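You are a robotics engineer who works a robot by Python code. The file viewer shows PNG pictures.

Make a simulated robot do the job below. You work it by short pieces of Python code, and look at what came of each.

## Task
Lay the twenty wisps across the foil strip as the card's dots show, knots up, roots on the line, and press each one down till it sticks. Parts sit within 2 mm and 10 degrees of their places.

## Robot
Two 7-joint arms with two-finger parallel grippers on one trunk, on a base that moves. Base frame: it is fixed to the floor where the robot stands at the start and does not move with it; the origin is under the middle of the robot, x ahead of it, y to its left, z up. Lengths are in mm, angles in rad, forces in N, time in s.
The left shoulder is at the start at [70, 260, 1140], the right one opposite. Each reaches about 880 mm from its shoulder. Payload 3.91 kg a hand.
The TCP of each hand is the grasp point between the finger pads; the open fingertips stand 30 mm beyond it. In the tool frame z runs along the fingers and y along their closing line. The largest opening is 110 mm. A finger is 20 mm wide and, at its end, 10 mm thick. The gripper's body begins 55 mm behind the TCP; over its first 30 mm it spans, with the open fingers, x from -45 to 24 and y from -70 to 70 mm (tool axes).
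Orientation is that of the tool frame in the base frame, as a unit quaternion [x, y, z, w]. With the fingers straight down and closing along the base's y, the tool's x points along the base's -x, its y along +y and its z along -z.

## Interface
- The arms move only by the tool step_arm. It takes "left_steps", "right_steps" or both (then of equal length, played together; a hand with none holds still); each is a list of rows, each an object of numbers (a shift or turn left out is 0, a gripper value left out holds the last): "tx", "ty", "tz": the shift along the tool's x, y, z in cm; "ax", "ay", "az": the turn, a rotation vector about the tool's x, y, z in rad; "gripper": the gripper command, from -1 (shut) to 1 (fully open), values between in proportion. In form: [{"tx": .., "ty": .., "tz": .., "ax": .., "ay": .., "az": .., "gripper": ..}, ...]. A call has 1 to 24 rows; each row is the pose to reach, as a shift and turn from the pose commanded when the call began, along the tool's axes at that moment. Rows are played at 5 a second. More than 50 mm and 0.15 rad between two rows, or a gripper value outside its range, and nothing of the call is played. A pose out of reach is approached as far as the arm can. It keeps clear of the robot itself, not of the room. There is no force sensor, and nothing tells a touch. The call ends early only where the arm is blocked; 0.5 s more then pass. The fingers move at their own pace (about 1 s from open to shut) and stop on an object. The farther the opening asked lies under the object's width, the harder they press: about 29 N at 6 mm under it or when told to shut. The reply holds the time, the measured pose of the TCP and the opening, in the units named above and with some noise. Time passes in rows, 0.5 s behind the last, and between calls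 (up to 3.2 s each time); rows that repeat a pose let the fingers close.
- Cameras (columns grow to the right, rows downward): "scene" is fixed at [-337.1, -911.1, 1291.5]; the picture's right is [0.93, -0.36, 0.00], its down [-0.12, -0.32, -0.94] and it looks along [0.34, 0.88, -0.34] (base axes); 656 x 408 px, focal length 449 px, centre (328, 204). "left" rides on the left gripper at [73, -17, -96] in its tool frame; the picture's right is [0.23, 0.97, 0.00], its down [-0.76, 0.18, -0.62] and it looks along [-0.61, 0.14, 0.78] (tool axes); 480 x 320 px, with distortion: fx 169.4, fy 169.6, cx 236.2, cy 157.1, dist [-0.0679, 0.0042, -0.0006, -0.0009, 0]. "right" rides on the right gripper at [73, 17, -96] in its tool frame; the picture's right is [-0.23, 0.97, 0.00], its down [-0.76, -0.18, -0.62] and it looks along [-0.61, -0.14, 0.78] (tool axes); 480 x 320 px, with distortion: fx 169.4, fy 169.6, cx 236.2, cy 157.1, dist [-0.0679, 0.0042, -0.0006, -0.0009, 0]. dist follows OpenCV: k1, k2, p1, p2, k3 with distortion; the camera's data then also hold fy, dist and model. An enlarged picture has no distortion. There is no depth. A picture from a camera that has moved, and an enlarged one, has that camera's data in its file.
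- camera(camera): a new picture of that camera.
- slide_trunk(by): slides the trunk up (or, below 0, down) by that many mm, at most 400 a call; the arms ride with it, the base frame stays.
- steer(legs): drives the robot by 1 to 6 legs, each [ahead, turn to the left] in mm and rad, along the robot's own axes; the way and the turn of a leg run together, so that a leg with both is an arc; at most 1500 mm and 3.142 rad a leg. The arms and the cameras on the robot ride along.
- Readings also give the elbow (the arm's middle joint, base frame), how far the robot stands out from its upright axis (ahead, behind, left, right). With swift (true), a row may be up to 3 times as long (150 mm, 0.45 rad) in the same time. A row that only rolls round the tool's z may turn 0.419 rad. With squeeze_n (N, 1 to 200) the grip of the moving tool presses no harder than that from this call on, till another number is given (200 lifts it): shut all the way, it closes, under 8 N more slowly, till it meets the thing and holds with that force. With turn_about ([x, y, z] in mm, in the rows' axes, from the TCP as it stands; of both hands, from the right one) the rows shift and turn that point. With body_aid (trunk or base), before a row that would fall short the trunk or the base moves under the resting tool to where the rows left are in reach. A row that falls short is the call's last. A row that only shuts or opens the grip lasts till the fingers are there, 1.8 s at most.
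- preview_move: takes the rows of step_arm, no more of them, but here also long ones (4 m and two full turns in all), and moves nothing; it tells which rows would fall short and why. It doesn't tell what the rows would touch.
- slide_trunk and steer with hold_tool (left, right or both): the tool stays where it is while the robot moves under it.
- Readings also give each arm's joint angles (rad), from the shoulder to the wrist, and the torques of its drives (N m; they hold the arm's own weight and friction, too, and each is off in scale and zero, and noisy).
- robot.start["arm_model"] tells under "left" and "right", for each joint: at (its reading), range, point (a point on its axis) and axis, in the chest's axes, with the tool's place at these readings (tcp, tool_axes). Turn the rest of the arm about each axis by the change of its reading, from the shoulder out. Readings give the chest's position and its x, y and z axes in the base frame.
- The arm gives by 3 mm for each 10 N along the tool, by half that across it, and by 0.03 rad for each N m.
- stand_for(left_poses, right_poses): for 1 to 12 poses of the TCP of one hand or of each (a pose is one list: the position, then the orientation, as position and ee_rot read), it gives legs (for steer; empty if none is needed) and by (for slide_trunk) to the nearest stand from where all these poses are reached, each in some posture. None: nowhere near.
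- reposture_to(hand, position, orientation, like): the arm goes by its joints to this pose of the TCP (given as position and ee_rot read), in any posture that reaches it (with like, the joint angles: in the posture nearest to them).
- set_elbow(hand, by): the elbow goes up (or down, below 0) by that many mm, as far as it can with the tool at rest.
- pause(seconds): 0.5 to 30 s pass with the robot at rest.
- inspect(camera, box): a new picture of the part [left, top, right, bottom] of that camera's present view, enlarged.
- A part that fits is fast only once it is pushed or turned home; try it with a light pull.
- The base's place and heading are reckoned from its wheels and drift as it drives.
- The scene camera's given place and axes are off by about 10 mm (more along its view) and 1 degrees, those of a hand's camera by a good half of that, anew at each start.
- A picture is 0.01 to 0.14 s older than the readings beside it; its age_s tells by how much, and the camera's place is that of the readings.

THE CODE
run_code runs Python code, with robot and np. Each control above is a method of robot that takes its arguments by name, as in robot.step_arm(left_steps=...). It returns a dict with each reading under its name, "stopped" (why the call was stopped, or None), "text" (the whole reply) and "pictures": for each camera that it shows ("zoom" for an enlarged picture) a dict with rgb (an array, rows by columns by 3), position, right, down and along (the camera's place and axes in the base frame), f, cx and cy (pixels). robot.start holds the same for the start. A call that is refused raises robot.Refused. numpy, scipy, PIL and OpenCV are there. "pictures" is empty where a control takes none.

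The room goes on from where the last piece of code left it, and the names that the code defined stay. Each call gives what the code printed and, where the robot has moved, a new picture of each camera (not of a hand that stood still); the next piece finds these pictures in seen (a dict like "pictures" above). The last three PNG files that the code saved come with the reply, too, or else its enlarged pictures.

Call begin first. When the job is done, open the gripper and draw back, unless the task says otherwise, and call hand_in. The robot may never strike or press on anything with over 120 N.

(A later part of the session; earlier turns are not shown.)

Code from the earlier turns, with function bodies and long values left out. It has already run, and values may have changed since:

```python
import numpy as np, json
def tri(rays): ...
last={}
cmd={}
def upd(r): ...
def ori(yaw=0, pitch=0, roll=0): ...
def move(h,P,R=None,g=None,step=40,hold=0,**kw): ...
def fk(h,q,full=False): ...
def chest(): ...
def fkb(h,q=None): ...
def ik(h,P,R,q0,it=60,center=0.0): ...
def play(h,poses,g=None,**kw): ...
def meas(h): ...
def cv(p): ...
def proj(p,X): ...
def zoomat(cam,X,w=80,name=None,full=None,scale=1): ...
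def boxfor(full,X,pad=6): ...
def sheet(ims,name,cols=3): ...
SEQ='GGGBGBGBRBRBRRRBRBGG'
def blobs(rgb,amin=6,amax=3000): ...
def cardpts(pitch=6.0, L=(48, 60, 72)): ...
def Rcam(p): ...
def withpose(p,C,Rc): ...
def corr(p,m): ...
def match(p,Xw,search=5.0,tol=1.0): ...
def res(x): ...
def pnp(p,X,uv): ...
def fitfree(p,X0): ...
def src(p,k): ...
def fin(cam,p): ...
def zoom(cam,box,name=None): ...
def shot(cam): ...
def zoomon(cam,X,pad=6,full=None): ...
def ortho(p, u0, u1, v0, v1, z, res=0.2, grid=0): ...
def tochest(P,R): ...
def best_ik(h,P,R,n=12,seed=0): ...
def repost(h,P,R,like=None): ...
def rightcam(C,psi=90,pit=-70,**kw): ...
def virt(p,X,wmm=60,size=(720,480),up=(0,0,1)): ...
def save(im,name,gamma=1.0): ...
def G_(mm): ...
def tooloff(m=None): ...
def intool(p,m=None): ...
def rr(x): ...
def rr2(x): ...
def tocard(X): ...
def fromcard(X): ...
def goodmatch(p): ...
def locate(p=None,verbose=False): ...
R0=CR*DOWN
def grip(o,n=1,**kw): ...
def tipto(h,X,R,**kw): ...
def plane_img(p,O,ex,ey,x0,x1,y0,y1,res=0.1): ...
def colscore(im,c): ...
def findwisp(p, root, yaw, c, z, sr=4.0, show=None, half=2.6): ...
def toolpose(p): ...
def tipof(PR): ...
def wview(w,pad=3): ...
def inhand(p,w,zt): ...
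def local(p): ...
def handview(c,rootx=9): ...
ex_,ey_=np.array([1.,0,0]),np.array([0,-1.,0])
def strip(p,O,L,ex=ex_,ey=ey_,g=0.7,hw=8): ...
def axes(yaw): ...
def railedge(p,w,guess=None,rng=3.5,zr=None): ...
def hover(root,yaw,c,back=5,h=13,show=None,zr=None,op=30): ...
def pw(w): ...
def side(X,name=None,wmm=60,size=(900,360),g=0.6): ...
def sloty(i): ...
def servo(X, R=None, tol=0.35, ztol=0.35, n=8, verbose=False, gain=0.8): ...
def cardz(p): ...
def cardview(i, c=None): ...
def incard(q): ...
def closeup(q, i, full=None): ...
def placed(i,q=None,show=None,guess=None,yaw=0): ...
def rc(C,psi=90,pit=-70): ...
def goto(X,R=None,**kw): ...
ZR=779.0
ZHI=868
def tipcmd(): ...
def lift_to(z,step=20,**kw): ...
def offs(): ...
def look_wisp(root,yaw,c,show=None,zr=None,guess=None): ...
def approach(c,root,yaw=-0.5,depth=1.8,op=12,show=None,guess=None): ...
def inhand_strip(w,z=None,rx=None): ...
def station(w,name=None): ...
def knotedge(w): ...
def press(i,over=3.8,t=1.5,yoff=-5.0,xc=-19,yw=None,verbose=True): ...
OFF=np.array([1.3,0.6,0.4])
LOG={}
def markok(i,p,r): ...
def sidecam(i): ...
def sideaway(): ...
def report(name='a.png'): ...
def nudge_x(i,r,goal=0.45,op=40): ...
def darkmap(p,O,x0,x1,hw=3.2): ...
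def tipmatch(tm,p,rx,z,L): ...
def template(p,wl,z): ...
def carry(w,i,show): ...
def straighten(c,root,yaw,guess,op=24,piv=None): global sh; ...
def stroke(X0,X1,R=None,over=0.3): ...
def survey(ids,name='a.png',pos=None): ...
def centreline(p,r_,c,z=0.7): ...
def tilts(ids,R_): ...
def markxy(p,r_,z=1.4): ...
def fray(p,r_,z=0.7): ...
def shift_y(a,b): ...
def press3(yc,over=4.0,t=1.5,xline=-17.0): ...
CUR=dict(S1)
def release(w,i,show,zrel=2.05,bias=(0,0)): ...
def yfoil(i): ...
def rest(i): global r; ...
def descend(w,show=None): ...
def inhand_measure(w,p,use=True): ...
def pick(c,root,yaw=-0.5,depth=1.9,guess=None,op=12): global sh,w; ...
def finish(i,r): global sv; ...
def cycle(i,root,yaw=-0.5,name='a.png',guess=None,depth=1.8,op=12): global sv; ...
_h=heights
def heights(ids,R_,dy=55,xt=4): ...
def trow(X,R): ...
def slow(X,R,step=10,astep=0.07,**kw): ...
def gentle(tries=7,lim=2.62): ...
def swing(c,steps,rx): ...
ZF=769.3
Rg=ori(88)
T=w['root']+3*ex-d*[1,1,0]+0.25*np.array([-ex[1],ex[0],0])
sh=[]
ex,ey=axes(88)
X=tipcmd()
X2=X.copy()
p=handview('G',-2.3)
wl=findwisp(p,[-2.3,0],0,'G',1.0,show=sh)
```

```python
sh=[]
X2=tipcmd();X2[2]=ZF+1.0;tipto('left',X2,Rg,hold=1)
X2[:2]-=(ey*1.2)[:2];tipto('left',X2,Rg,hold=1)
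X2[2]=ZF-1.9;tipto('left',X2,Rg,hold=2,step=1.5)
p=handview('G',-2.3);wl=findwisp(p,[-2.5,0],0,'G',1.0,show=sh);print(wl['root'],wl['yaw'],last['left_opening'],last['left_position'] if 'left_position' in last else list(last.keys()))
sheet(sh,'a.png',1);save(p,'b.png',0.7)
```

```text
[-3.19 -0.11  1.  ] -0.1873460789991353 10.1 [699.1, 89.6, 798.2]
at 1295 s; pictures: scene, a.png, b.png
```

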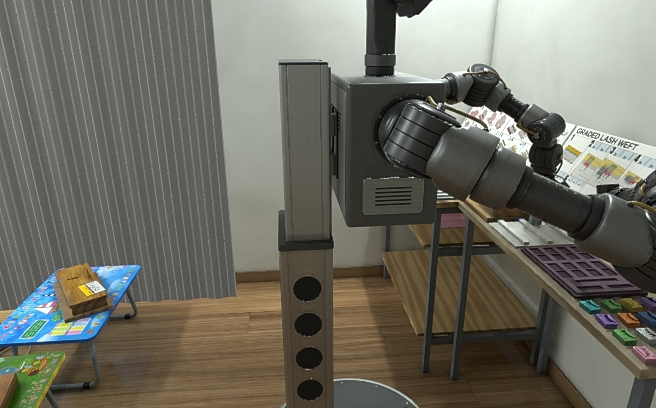

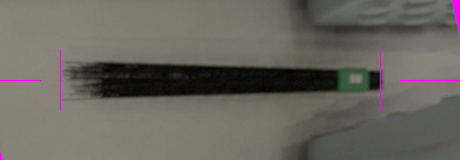

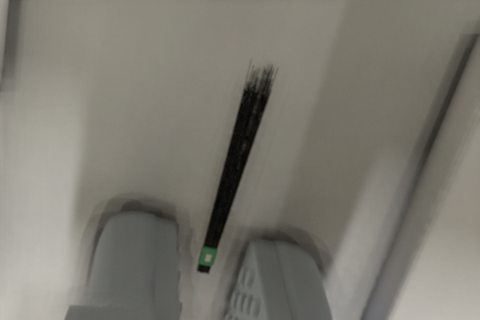

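```python
ppre19=p;wl19=wl;sh=[]
grip(8,squeeze_n=200);upd(robot.pause(seconds=0.5));print(last['left_opening'])
grip(2.4,squeeze_n=2.5);a=last['left_opening'];upd(robot.pause(seconds=1.5));print(a,last['left_opening'])
p=handview('G',-3);sh.append(strip(p,[-3.2,0,1.0],32))
sheet(sh,'a.png',1);save(p,'b.png',0.7)
```

```text
8.0
2.6 2.6
at 1299 s; pictures: scene, left, a.png, b.png
```

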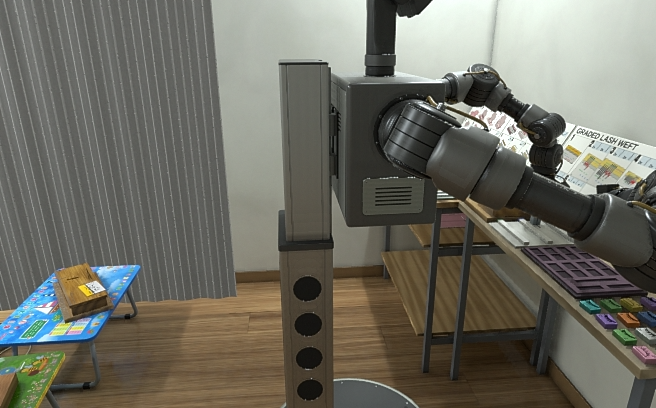

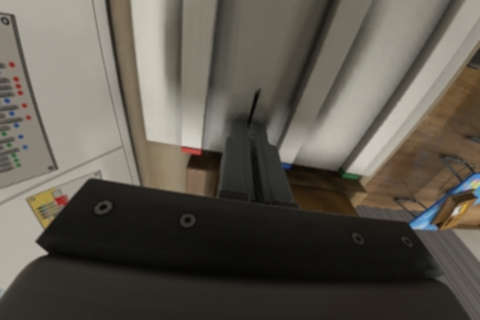

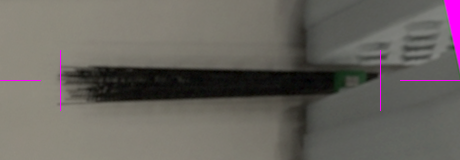

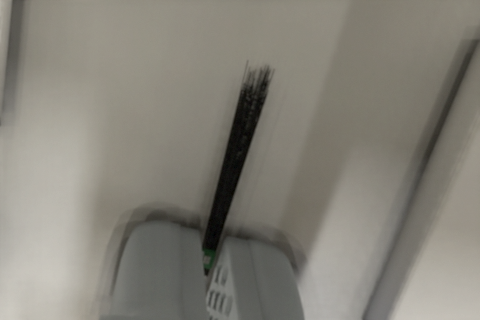

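```python
lift_to(ZF+5,step=1.5,hold=1)
p=handview('G',-3);sh.append(strip(p,[-3.2,0,1.0],32));plift19=p
print(last['left_opening'])
sheet(sh,'a.png',1);save(p,'b.png',0.7)
```

```text
2.6
at 1300 s; pictures: scene, left, a.png, b.png
```

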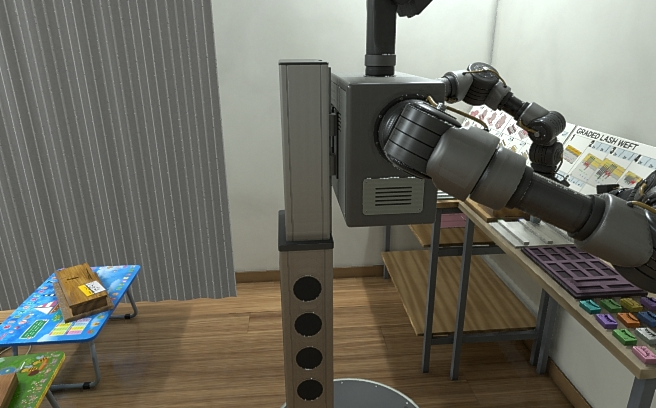

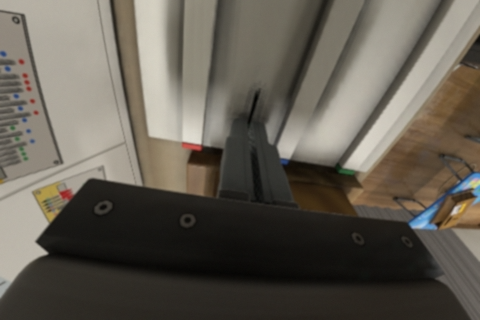

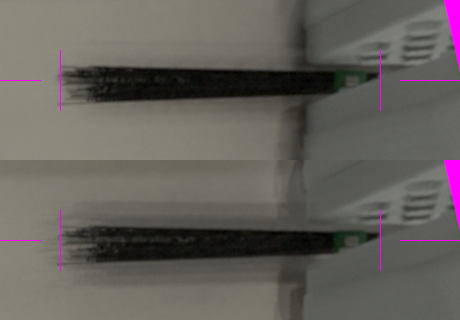

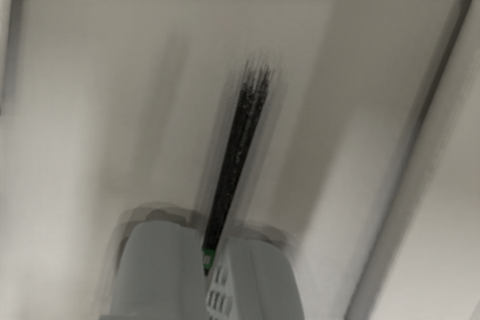

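```python
lift_to(ZR+15,step=5,hold=1)
p=handview('G',-3);sh.append(strip(p,[-3.2,0,1.0],32))
lift_to(ZHI,step=12,hold=1)
X=tipcmd();print(X,last['left_opening'])
for yw in (-180,-90,-0.5):
    pv=robot.preview_move(left_steps=[trow(X,ori(yw))]);print(yw,pv['text'][:200])
    break
p=handview('G',-3);sh.append(strip(p,[-3.2,0,1.0],32))
print(last['left_joints'] if 'left_joints' in last else [k for k in last.keys()])
sheet(sh,'a.png',1)
```

```text
[654.51 261.46 868.  ] 2.6
-180 every row is in reach
['stopped', 'time_s', 'left_position', 'left_ee_rot', 'left_opening', 'left_joint angles', 'left_joint torques', 'left_elbow', 'right_position', 'right_ee_rot', 'right_opening', 'right_joint angles', 'right_joint torques', 'right_elbow', 'trunk travel left (down, up)', 'robot x, y, heading', 'stands out', 'chest position', 'chest axes', 'arm_model', "left joints allow a turn about the tool's z of", 'left hand out of reach, approached as far as the arm can', '1.78 times; it has an f, cx and cy of its own', 'taken', '5.88 times; it has an f, cx and cy of its own', '5.85 times; it has an f, cx and cy of its own', '5.59 times; it has an f, cx and cy of its own', '2.57 times; it has an f, cx and cy of its own', '2.71 times; it has an f, cx and cy of its own', '2.56 times; it has an f, cx and cy of its own', '2.41 times; it has an f, cx and cy of its own', '1.90 times; it has an f, cx and cy of its own', '2.66 times; it has an f, cx and cy of its own', '2.46 times; it has an f, cx and cy of its own', '2.79 times; it has an f, cx and cy of its own', '2.60 times; it has an f, cx and cy of its own', "right joints allow a turn about the tool's z of"]
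at 1303 s; pictures: scene, left, a.png
```

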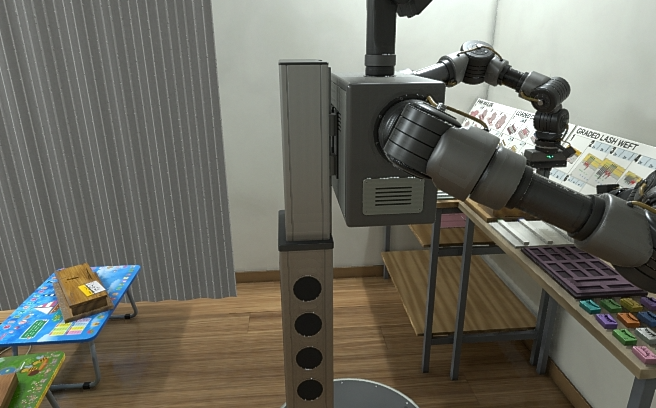

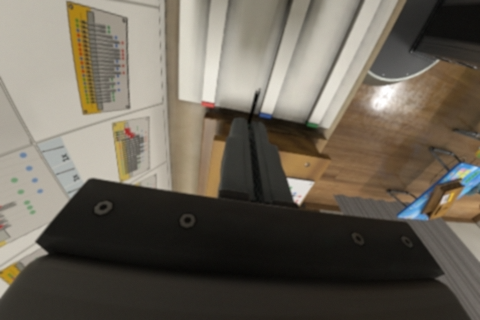

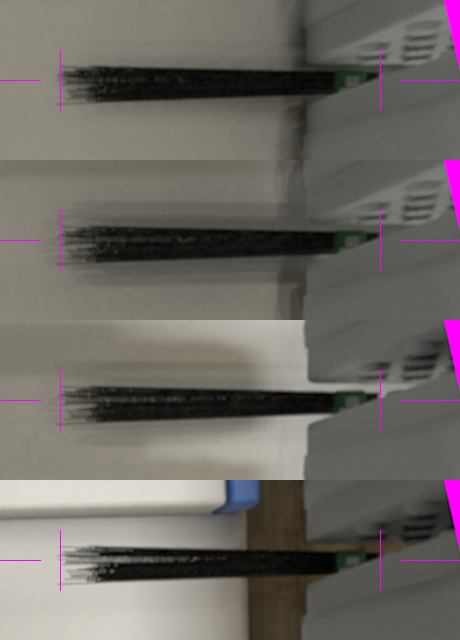

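```python
sh=[];X=tipcmd()
print(last['left_joint angles'])
for yw in (-180,-90,-0.5):
    r_=slow(X,ori(yw),astep=0.1)
    print(yw,last['stopped'],last['left_opening'],last['left_joint angles'],tipcmd())
    assert last['stopped'] is None
    p=handview('G',-3);sh.append(strip(p,[-3.2,0,1.0],32))
sheet(sh,'a.png',1)
```

```text
[1.89, 0.405, -2.187, 1.419, -1.129, 0.363, -2.175]
-180 None 2.6 [1.829, 0.436, -2.042, 1.388, -1.253, 0.295, -0.632] [654.51 261.46 868.  ]
-90 None 2.6 [1.833, 0.433, -2.047, 1.389, -1.251, 0.295, 0.946] [654.51 261.46 868.  ]
-0.5 None 2.6 [1.831, 0.435, -2.054, 1.393, -1.241, 0.298, 2.505] [654.51 261.46 868.  ]
at 1315 s; pictures: scene, left, a.png
```

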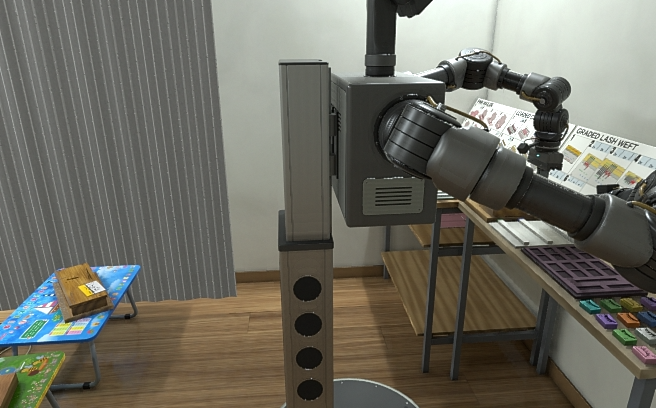

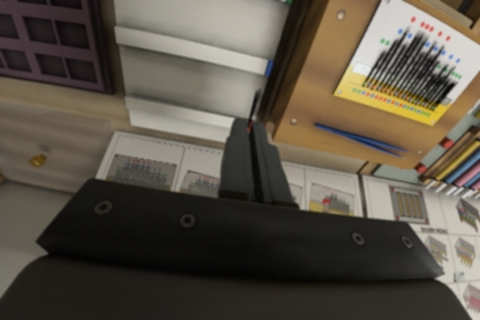

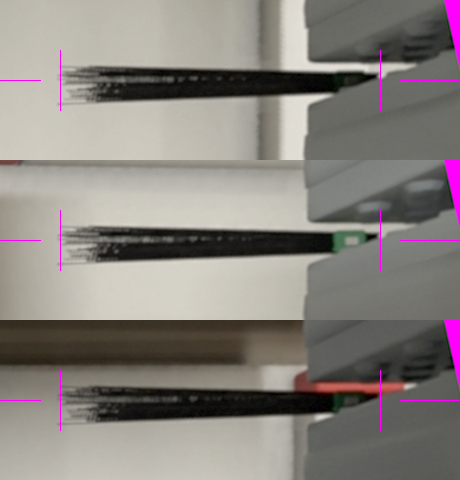

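```python
w=dict(c='G',wl=wl19,depth=0.2,rootx=-3.2,ppre=ppre19,plift=plift19,R=ori(-0.5))
w['tm']=template(ppre19,wl19,1.0)
sh=[]
station(w)
if w['h'] is not None:
    sh.append(inhand_measure(w,handview('G',-3.2)))
sv=[]
report('a.png')
```

```text
station: centre 0.85 mm above the tips, slope 1.5 deg, n 22, fit 0.00, sc 10.11, finger slope -0.4, open 2.6
in hand: root x from pre-grip -3.35, from knot None, from tip -3.15 (fit 0.011) -> -3.15
at 1316 s; pictures: scene, left, a.png
```

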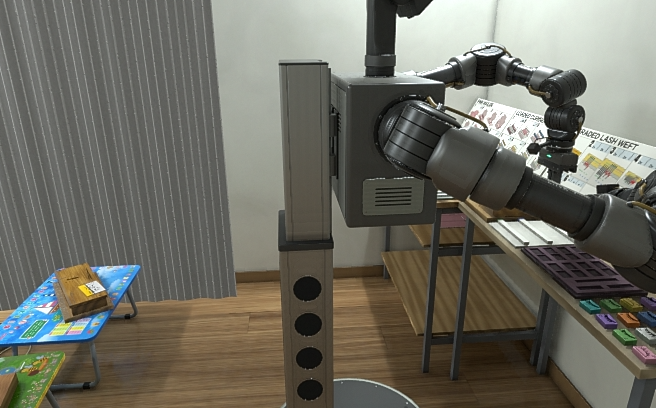

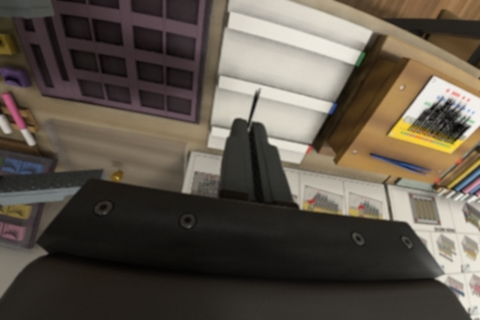

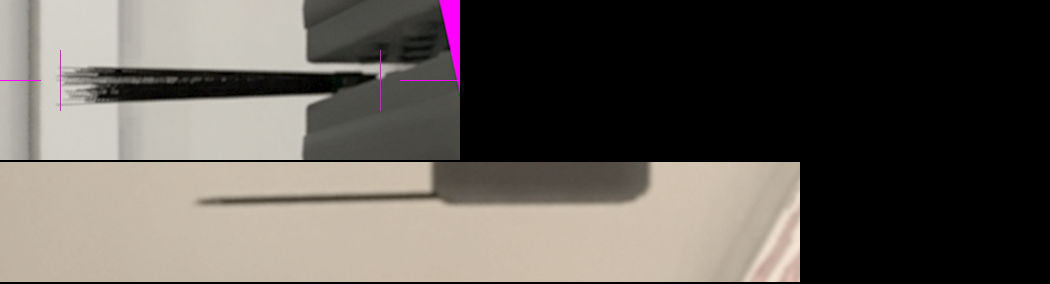

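```python
sh=[];sv=[]
try:
    carry(w,19,sh);r=release(w,19,sh,bias=(-0.15,0.05))
    if r is not None:
        m=markok(19,closeup(locate(),19),r);print('white mark',round(m,2))
finally:
    report('a.png')
```

```text
in hand: root x from pre-grip -3.35, from knot -3.8, from tip -2.35 (fit 0.017) -> -3.15
before release: tries 4 err [-0.15 -0.33 -2.32] ang [-0.39 -0.12 -0.19] n 27 open 2.6
after release: err [ 0.11 -0.53 -1.4 ] open 9.1
{'root': array([ -5.51, -46.67,   0.7 ]), 'yaw': np.float64(0.22), 'n': np.int64(21), 'knot': np.int64(815), 'c': 'G', 'err': array([-0.51,  0.83]), 'tiperr': np.float64(0.71)}
white mark 0.6
at 1327 s; pictures: scene, left, a.png
```

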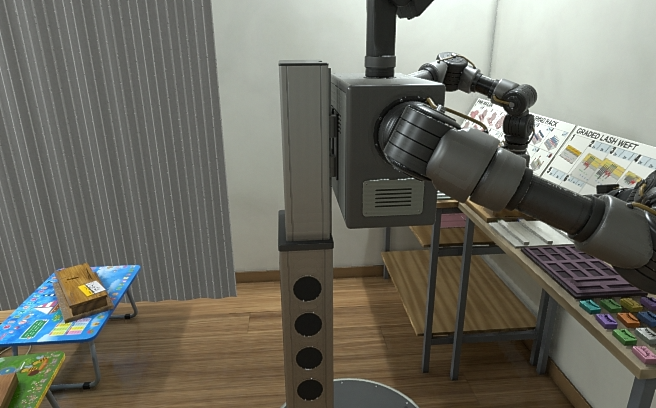

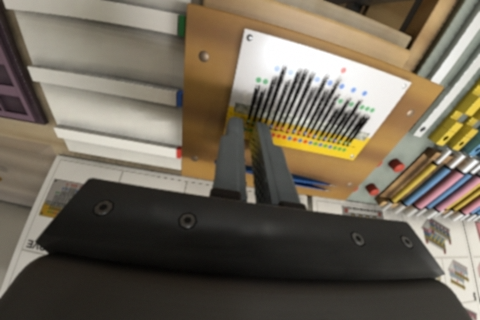

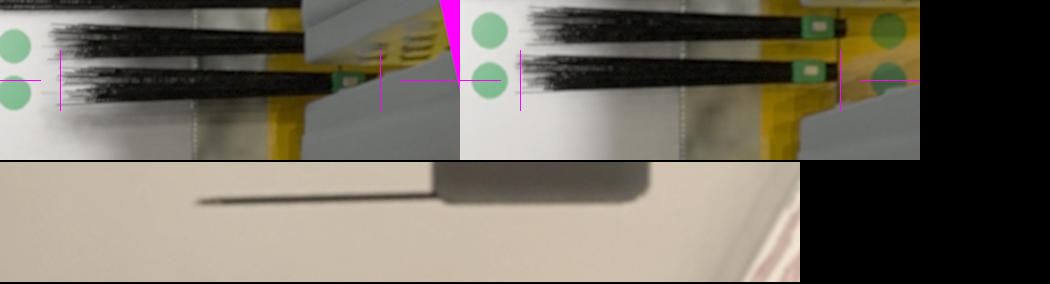

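```python
sh=[]
try:
    finish(19,r)
finally:
    report('a.png')
```

```text
before the press:
17 B mark height 1.67 (miss 0.01), tip height 0.50, mark-tip 1.17
18 G mark height 1.65 (miss 0.02), tip height 0.47, mark-tip 1.19
19 G mark height 1.86 (miss 0.01), tip height 0.21, mark-tip 1.64
press: tip [ -7.06 -51.04   1.79] wanted y -50.2 ang [-0.31 -6.02 -0.06] shoulder torque change -4.0 travel past contact 4.1
{'root': array([ -5.63, -46.7 ,   0.7 ]), 'yaw': np.float64(0.05), 'n': np.int64(21), 'knot': np.int64(804), 'c': 'G', 'err': array([-0.63,  0.8 ]), 'tiperr': np.float64(0.77)}
neighbour moved by [ 0. -0.] -0.06
17 B mark height 1.71 (miss 0.00), tip height 0.57, mark-tip 1.15
18 G mark height 1.59 (miss 0.02), tip height 0.43, mark-tip 1.16
19 G mark height 1.74 (miss 0.02), tip height 0.46, mark-tip 1.28
at 1351 s; pictures: scene, left, a.png
```

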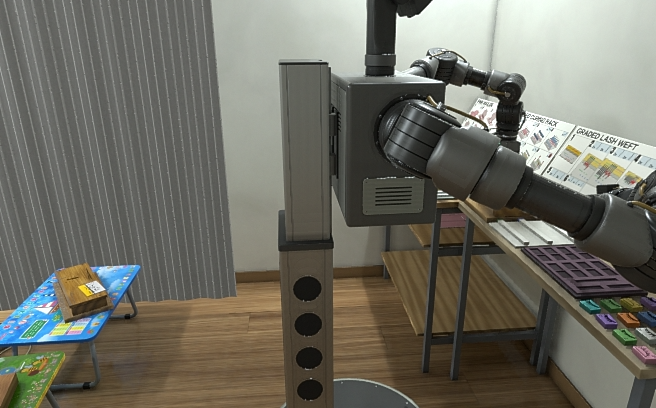

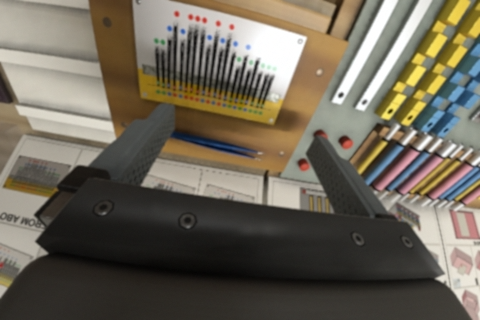

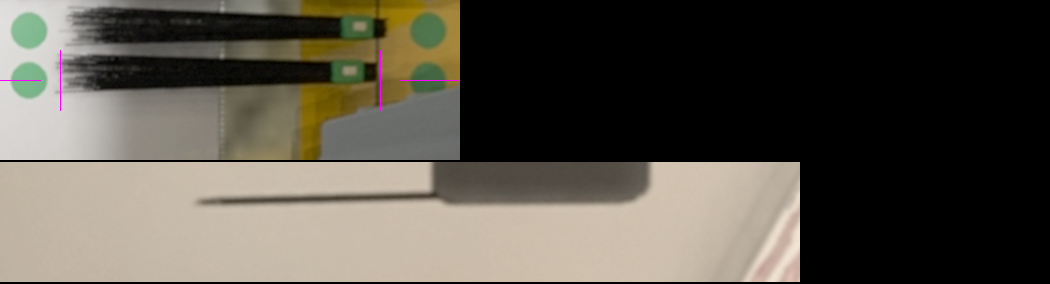

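```python
FIN=survey(list(range(20)),'a.png')
```

```text
0 G root  0.16 -0.67 tip  0.02 yaw -1.23 | was None
1 G root  0.32  0.29 tip  0.32 yaw -0.05 | was None
2 G root  0.12 -0.31 tip -0.33 yaw  0.04 | was root  0.12 -0.33 tip -0.31 yaw -0.04
3 B root -0.02 -0.67 tip -0.21 yaw -0.63 | was root -0.24 -0.56 tip -0.32 yaw -0.32
4 G root  0.14 -0.11 tip  0.26 yaw -0.66 | was root  0.10 -0.05 tip  0.32 yaw -0.67
5 B root  0.57  0.01 tip -0.05 yaw  0.08 | was root  0.32  0.03 tip -0.10 yaw  0.18
6 G root  0.66  0.04 tip  0.71 yaw -1.20 | was root  0.74  0.14 tip  0.15 yaw -0.02
7 B root  0.50 -0.30 tip  0.27 yaw -0.77 | was root  0.21 -0.29 tip  0.13 yaw -0.57
8 R root  0.05 -0.16 tip -0.40 yaw  0.27 | was root  0.04 -0.15 tip -0.39 yaw  0.27
9 B root -0.50  0.30 tip  0.31 yaw -0.01 | was root -0.66  0.39 tip  0.22 yaw  0.23
10 R root -0.05  0.14 tip  0.16 yaw -0.02 | was root -0.02  0.19 tip  0.15 yaw  0.05
11 B root -0.31  0.38 tip  0.32 yaw  0.08 | was root -0.53  0.43 tip  0.26 yaw  0.23
12 R root  0.39  0.05 tip  0.14 yaw -0.10 | was root  0.44  0.08 tip  0.09 yaw -0.01
13 R root -0.49 -0.55 tip -0.15 yaw -0.43 | was root -0.47 -0.49 tip -0.20 yaw -0.32
14 R root  0.12 -0.18 tip  0.48 yaw -0.73 | was root  0.25 -0.13 tip  0.43 yaw -0.62
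15 B root -0.23  0.19 tip  0.36 yaw -0.24 | was root -0.43  0.21 tip  0.34 yaw -0.18
16 R root  0.84 -0.22 tip -0.29 yaw  0.07 | was root  0.91 -0.22 tip -0.35 yaw  0.15
17 B root -0.19 -0.24 tip  0.52 yaw -1.03 | was root -0.41 -0.17 tip  0.43 yaw -0.81
18 G root  0.26  0.17 tip  0.41 yaw -0.43 | was root  0.34  0.16 tip  0.47 yaw -0.55
19 G root -0.68  0.78 tip  0.73 yaw  0.10 | was root -0.63  0.80 tip  0.77 yaw  0.05
at 1359 s; pictures: scene, left, a.png
```

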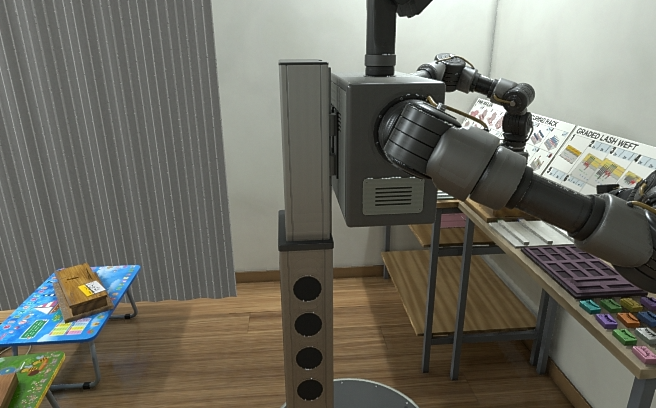

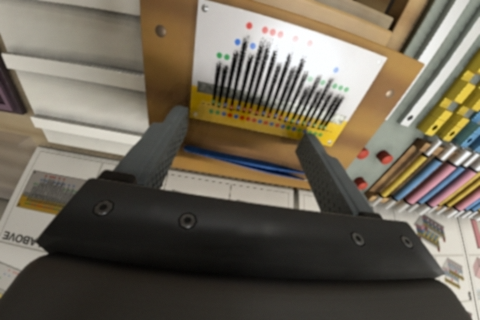

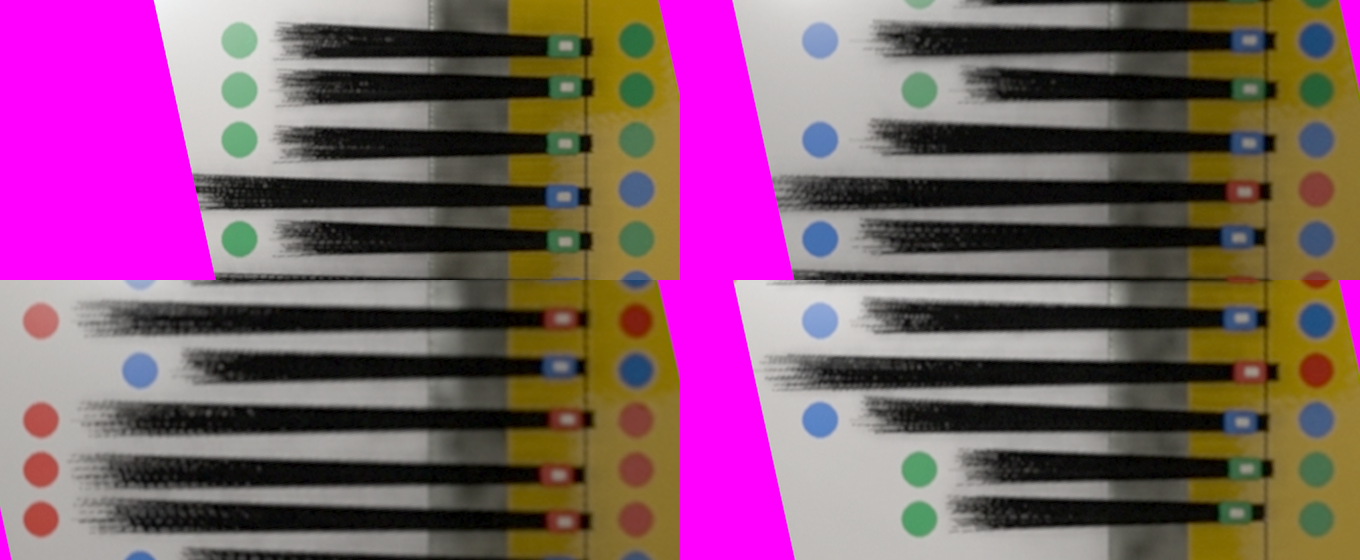

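```python
for i in range(20):CUR[i]=FIN[i]
HF=heights(list(range(20)),CUR,dy=55)
print({i:(None if i not in LOG or 'loose' not in LOG[i] else (round(LOG[i]['loose'][0],2),round(LOG[i]['loose'][0]-LOG[i]['loose'][1],2))) for i in range(20)})
```

```text
0 G mark height 1.65 (miss 0.07), tip height 0.30, mark-tip 1.35
1 G mark height 1.66 (miss 0.01), tip height 0.40, mark-tip 1.26
2 G mark height 1.73 (miss 0.03), tip height 0.36, mark-tip 1.37
3 B mark height 1.71 (miss 0.04), tip height 0.44, mark-tip 1.26
4 G mark height 1.68 (miss 0.03), tip height 0.26, mark-tip 1.42
5 B mark height 1.45 (miss 0.04), tip height 1.37, mark-tip 0.08
6 G mark height 1.69 (miss 0.00), tip height 0.29, mark-tip 1.40
7 B mark height 1.62 (miss 0.02), tip height 0.70, mark-tip 0.92
8 R mark height 1.56 (miss 0.03), tip height 1.20, mark-tip 0.36
9 B mark height 1.67 (miss 0.04), tip height 0.50, mark-tip 1.17
10 R mark height 1.70 (miss 0.02), tip height -0.02, mark-tip 1.73
11 B mark height 1.71 (miss 0.05), tip height 0.71, mark-tip 0.99
12 R mark height 1.69 (miss 0.03), tip height 0.80, mark-tip 0.88
13 R mark height 1.75 (miss 0.00), tip height 0.91, mark-tip 0.85
14 R mark height 1.77 (miss 0.02), tip height -0.01, mark-tip 1.79
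15 B mark height 1.77 (miss 0.02), tip height 0.59, mark-tip 1.18
16 R mark height 1.60 (miss 0.03), tip height 0.75, mark-tip 0.85
17 B mark height 1.64 (miss 0.04), tip height 0.44, mark-tip 1.20
18 G mark height 1.64 (miss 0.01), tip height 0.45, mark-tip 1.18
19 G mark height 1.64 (miss 0.02), tip height 0.35, mark-tip 1.30
{0: None, 1: None, 2: None, 3: None, 4: None, 5: None, 6: None, 7: None, 8: (np.float64(1.7), np.float64(1.15)), 9: (np.float64(1.84), np.float64(1.49)), 10: (np.float64(1.83), np.float64(1.19)), 11: (np.float64(1.88), np.float64(1.51)), 12: (np.float64(1.81), np.float64(1.16)), 13: (np.float64(1.74), np.float64(1.14)), 14: (np.float64(1.73), np.float64(1.21)), 15: (np.float64(1.82), np.float64(1.36)), 16: (np.float64(1.79), np.float64(1.1)), 17: (np.float64(1.84), np.float64(1.43)), 18: (np.float64(1.9), np.float64(1.66)), 19: (np.float64(1.86), np.float64(1.64))}
at 1376 s; pictures: scene, left, 4352_zoom.png, 4354_zoom.png, 4356_zoom.png
```

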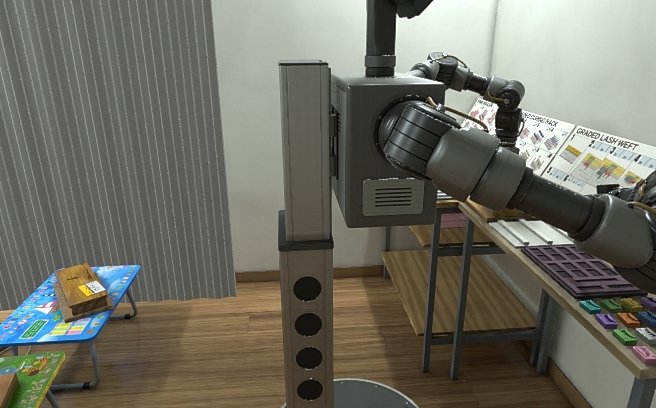

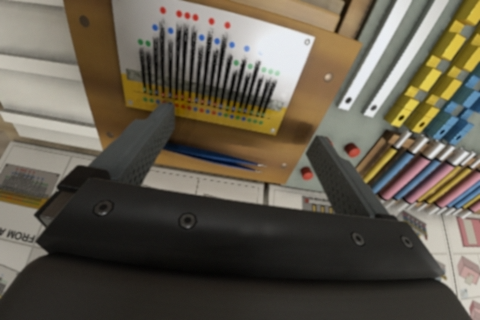

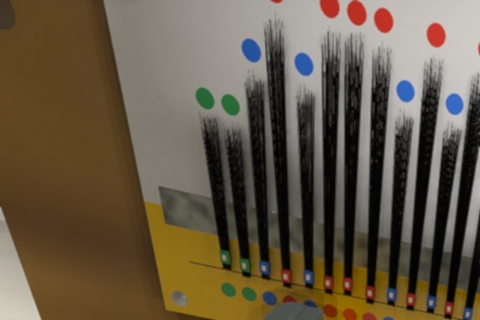

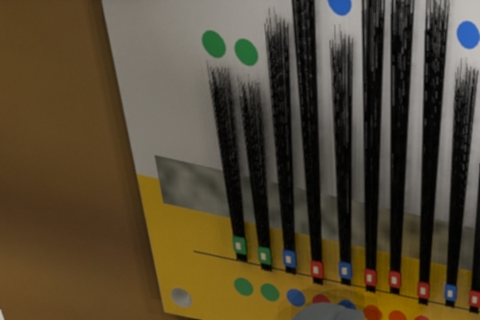

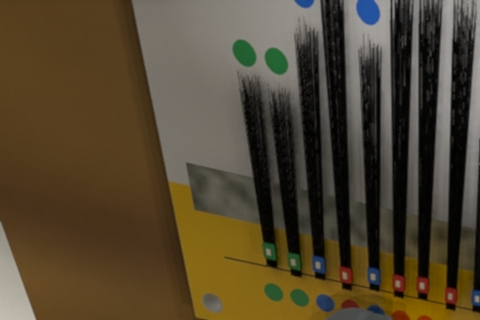

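```python
for dy in (35,48,62):
    print('dy',dy)
    _h([10,12,13,14],CUR,dy,4)
for dy in (48,62):
    print('dy',dy)
    _h([2,3,4,6],CUR,dy,4)
save(shot('left'),'a.png')
```

```text
dy 35
10 R mark height 1.61 (miss 0.01), tip height 0.66, mark-tip 0.95
12 R mark height 1.66 (miss 0.00), tip height 0.79, mark-tip 0.87
13 R mark height 1.63 (miss 0.02), tip height 0.83, mark-tip 0.80
14 R mark height 1.61 (miss 0.03), tip height 0.64, mark-tip 0.98
dy 48
10 R mark height 1.64 (miss 0.03), tip height -0.34, mark-tip 1.98
12 R mark height 1.76 (miss 0.02), tip height -0.15, mark-tip 1.90
13 R mark height 1.71 (miss 0.01), tip height -0.17, mark-tip 1.88
14 R mark height 1.75 (miss 0.01), tip height 0.72, mark-tip 1.02
dy 62
10 R mark height 1.64 (miss 0.02), tip height 0.81, mark-tip 0.82
12 R mark height 1.64 (miss 0.03), tip height 0.78, mark-tip 0.86
13 R mark height 1.69 (miss 0.03), tip height 0.89, mark-tip 0.80
14 R mark height 1.68 (miss 0.00), tip height 0.78, mark-tip 0.90
dy 48
2 G mark height 1.67 (miss 0.05), tip height 0.10, mark-tip 1.57
3 B mark height 1.72 (miss 0.03), tip height 0.54, mark-tip 1.18
4 G mark height 1.72 (miss 0.02), tip height 0.24, mark-tip 1.49
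6 G mark height 1.68 (miss 0.01), tip height 0.30, mark-tip 1.38
dy 62
2 G mark height 1.69 (miss 0.01), tip height 0.27, mark-tip 1.42
3 B mark height 1.65 (miss 0.04), tip height 0.42, mark-tip 1.24
4 G mark height 1.60 (miss 0.04), tip height 0.33, mark-tip 1.27
6 G mark height 1.61 (miss 0.01), tip height 0.40, mark-tip 1.21
at 1392 s; pictures: scene, left, a.png
```

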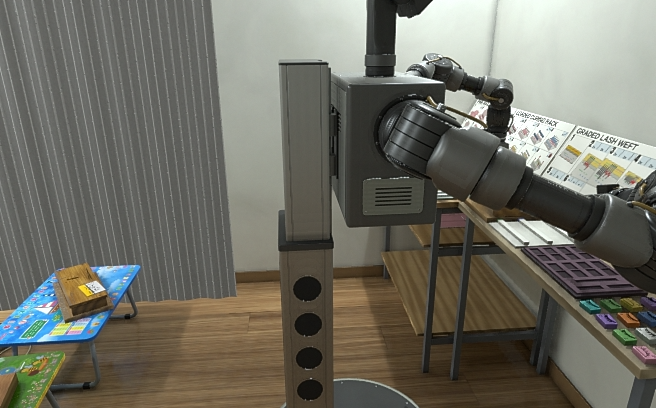

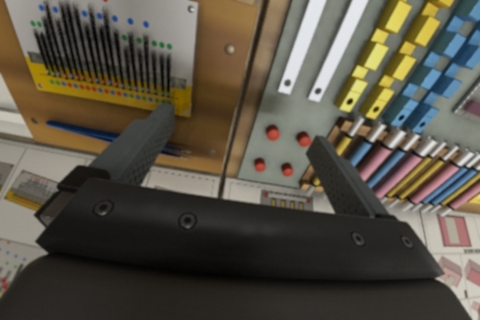

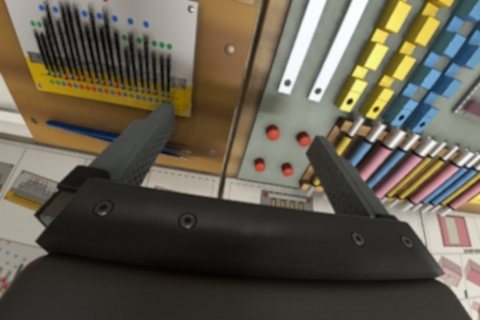

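```python
import io,contextlib
acc={i:[] for i in range(20)}
for dy in (40,45,52,58,64,70):
    with contextlib.redirect_stdout(io.StringIO()):
        try:
            o=_h([0,1,2,4],CUR,dy,4)
            for i in o:acc[i].append(o[i])
        except Exception as e:
            err_=e;o=None
    print(dy,None if o is None else {i:(round(float(o[i][0]),2),round(float(o[i][1]),2)) for i in o})
for i in (0,1,2,4):
    a=np.array(acc[i]);print(i,'mark',np.median(a[:,0]).round(2),'tip',np.median(a[:,1]).round(2),'diff',np.median(a[:,0]-a[:,1]).round(2))
save(shot('left'),'a.png')
```

```text
40 {0: (1.68, 0.07), 1: (1.55, 0.09), 2: (1.76, 0.13), 4: (1.66, 0.14)}
45 {0: (1.59, 0.13), 1: (1.61, 0.24), 2: (1.65, 0.19), 4: (1.67, 0.33)}
52 {0: (1.67, 0.22), 1: (1.55, 0.28), 2: (1.68, 0.26), 4: (1.67, 0.32)}
58 {0: (1.67, 0.41), 1: (1.59, 0.48), 2: (1.71, 0.33), 4: (1.67, 0.41)}
64 {0: (1.7, 0.42), 1: (1.62, 0.46), 2: (1.73, 0.41), 4: (1.7, 0.43)}
70 {0: (1.69, 0.46), 1: (1.64, 0.54), 2: (1.73, 0.44), 4: (1.7, 0.46)}
0 mark 1.68 tip 0.32 diff 1.36
1 mark 1.6 tip 0.37 diff 1.21
2 mark 1.72 tip 0.3 diff 1.39
4 mark 1.67 tip 0.37 diff 1.3
at 1412 s; pictures: scene, left, a.png
```

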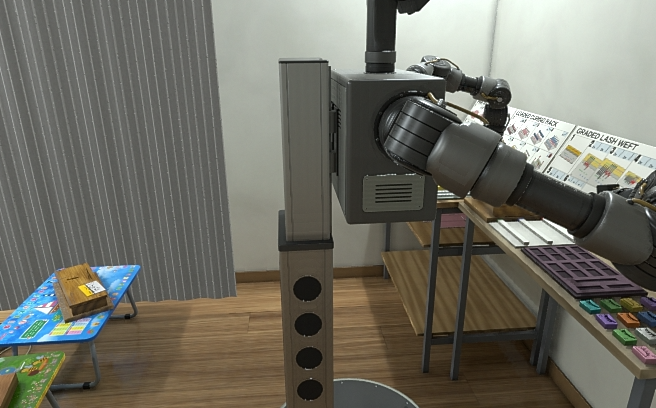

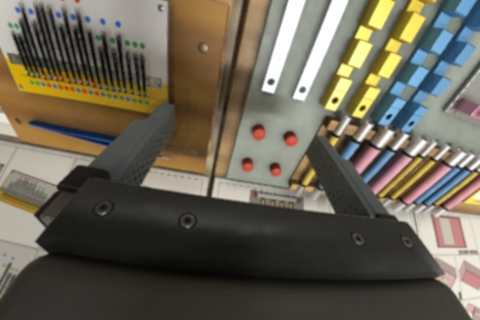

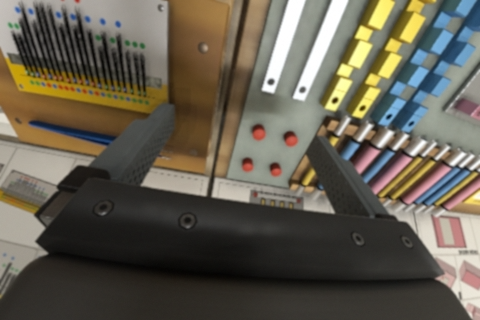

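```python
def dotxy(p,i):
    O=np.array([0,sloty(i),0.]);im,xs,ys=plane_img(p,O,ex_,ey_,-2.5,2.5,-2.45,2.45,0.05)
    f=im.astype(float);c=f[40:60,40:60].reshape(-1,3).mean(0);b=np.median(np.r_[f[:6,:6].reshape(-1,3),f[-6:,:6].reshape(-1,3),f[:6,-6:].reshape(-1,3),f[-6:,-6:].reshape(-1,3)],0)
    n=lambda a:a/(a.sum(-1,keepdims=True)+1e-6)
    d=n(c)-n(b);s=((n(f)-n(b))@d)/(d@d);m=np.clip((s-0.3)/0.4,0,1)
    return O+ex_*(m.sum(0)@xs/m.sum())+ey_*(m.sum(1)@ys/m.sum())
def h2(grp,dy,xt=14):
    yc=np.mean([sloty(i) for i in grp]);V=[]
    for d_ in(-dy,dy):
        tipto('left',fromcard(np.array([xt,yc+22+d_,14.]))-OFF,R0,g=G_(110),step=25,hold=3,squeeze_n=200);q=locate();d={}
        for i in grp:
            p=closeup(q,i);d[i]=(markxy(p,CUR[i]),dotxy(p,i),p['position'])
        V.append(d)
    o={}
    for i in grp:
        o[i]=[tri([(v[i][2],(v[i][k]-v[i][2])/np.linalg.norm(v[i][k]-v[i][2])) for v in V])[0][2] for k in(0,1)]
    return o
for grp in([0,1,2,3],[4,5,6,7],[16,17,18,19]):
    A=[h2(grp,dy) for dy in(50,57,64)]
    for i in grp:
        a=np.array([x[i] for x in A]);print(i,SEQ[i],'mark',a[:,0].round(2),'dot',a[:,1].round(2),'mark-dot',np.median(a[:,0]-a[:,1]).round(2))
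save(shot('left'),'a.png')
```

```text
0 G mark [1.76 1.7  1.69] dot [0.19 0.07 0.07] mark-dot 1.61
1 G mark [1.6  1.66 1.69] dot [-0.01  0.07  0.06] mark-dot 1.61
2 G mark [1.79 1.73 1.73] dot [0.08 0.04 0.04] mark-dot 1.69
3 B mark [1.67 1.7  1.68] dot [-0.01  0.03 -0.02] mark-dot 1.68
4 G mark [1.66 1.72 1.74] dot [0.01 0.03 0.08] mark-dot 1.65
5 B mark [1.47 1.5  1.53] dot [-0.01  0.05  0.06] mark-dot 1.47
6 G mark [1.67 1.76 1.77] dot [-0.    0.07  0.1 ] mark-dot 1.67
7 B mark [1.67 1.67 1.7 ] dot [0.02 0.05 0.07] mark-dot 1.64
16 R mark [1.66 1.65 1.72] dot [-0.01  0.    0.06] mark-dot 1.66
17 B mark [1.7  1.74 1.8 ] dot [0.01 0.04 0.1 ] mark-dot 1.7
18 G mark [1.65 1.63 1.66] dot [0.04 0.03 0.02] mark-dot 1.6
19 G mark [1.64 1.75 1.78] dot [0.   0.07 0.12] mark-dot 1.66
at 1444 s; pictures: scene, left, a.png
```

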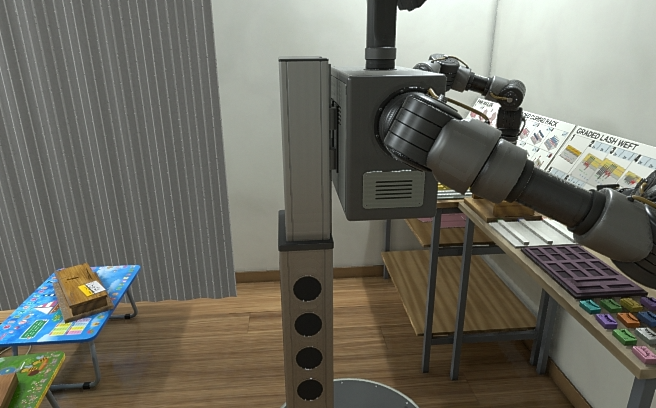

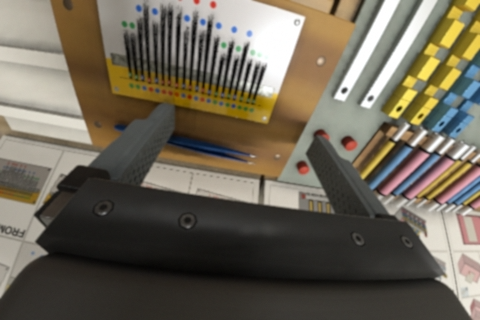

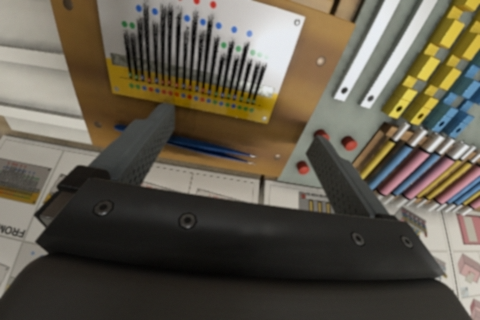

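```python
lift_to(ZHI+10)
tipto('left',fromcard([-5,22,70]),R0,g=G_(110),step=25,hold=3)
f=shot('left');save(f,'a.png',0.8)
q=locate()
X=np.array([[a,b,0.] for a in(12,-72) for b in(-62,62)])
p=zoom('left',boxfor(incard(withpose(shot('left'),q['position'],Rcam(q))),X,4));save(p,'b.png',0.8)
print(tipcmd(),cmd['right'][0],last['right_position'],last['right_opening'],last['left_opening'])
```

```text
[606.47 421.84 904.2 ] [622.     5.18 925.76] [603.3, -149.8, 924.0] 110.1 109.9
at 1446 s; pictures: scene, left, a.png, b.png
```

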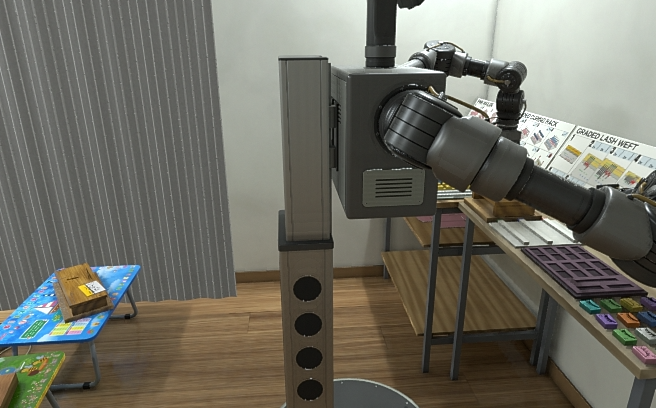

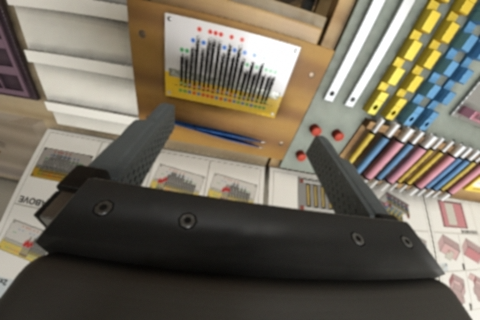

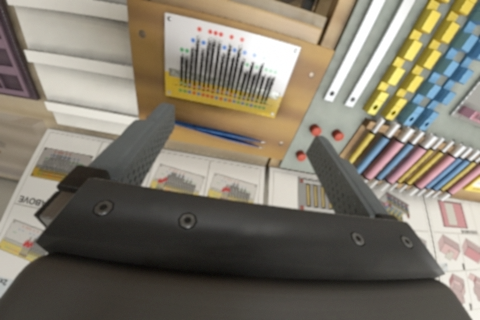

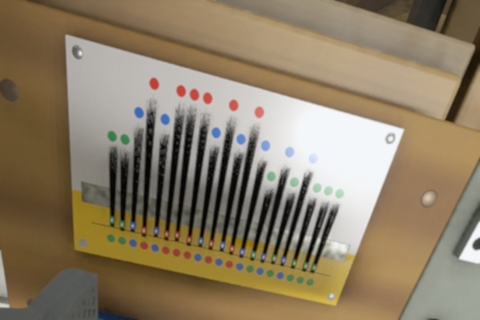

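```python
X=tipcmd()+[-50,0,90]
pv=robot.preview_move(left_steps=[trow(X,R0)]);print(pv['text'][:200])
if 'every row is in reach' in pv['text']:
    tipto('left',X,R0,g=1,step=20,hold=1);print(last['stopped'],last['left_position'],last['left_opening'])
P,R=cmd['right']
d=np.array([-30,-60,70.])
dl=R.inv().apply(d)/10
pv=robot.preview_move(right_steps=[dict(tx=float(dl[0]),ty=float(dl[1]),tz=float(dl[2]))]);print(pv['text'][:200])
if 'every row is in reach' in pv['text']:
    move('right',P+d,R,g=1,step=20,hold=1);print(last['stopped'],last['right_position'],last['right_opening'])
upd(robot.pause(seconds=3))
f=shot('left')
fc=incard(f);Xc=np.array([[a,b,0.] for a in(14,-74) for b in(-66,66)])
p=zoom('left',boxfor(fc,Xc,4));save(p,'b.png',0.8)
```

```text
every row is in reach
None [645.4, 271.3, 1023.8] 109.9
every row is in reach
None [561.1, -200.6, 994.6] 110.1
at 1453 s; pictures: scene, right, left, b.png
```

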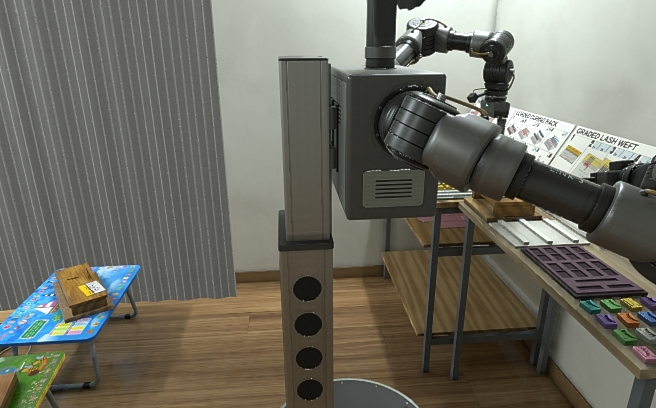

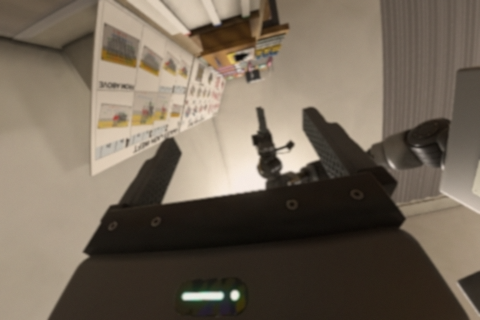

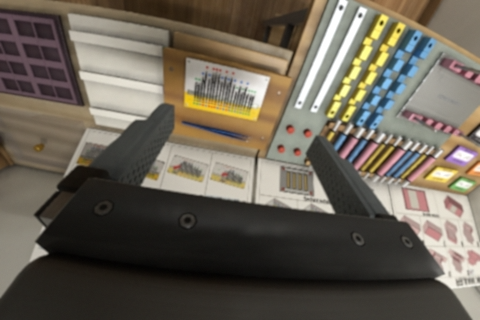

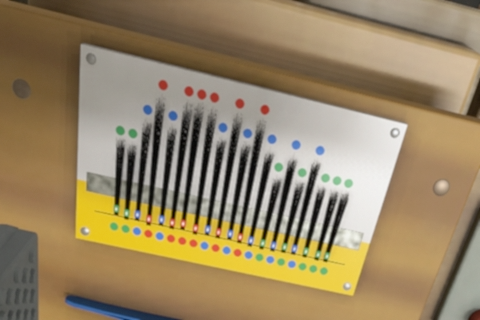

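Request:
hand_in()

```text
Handed in.
```

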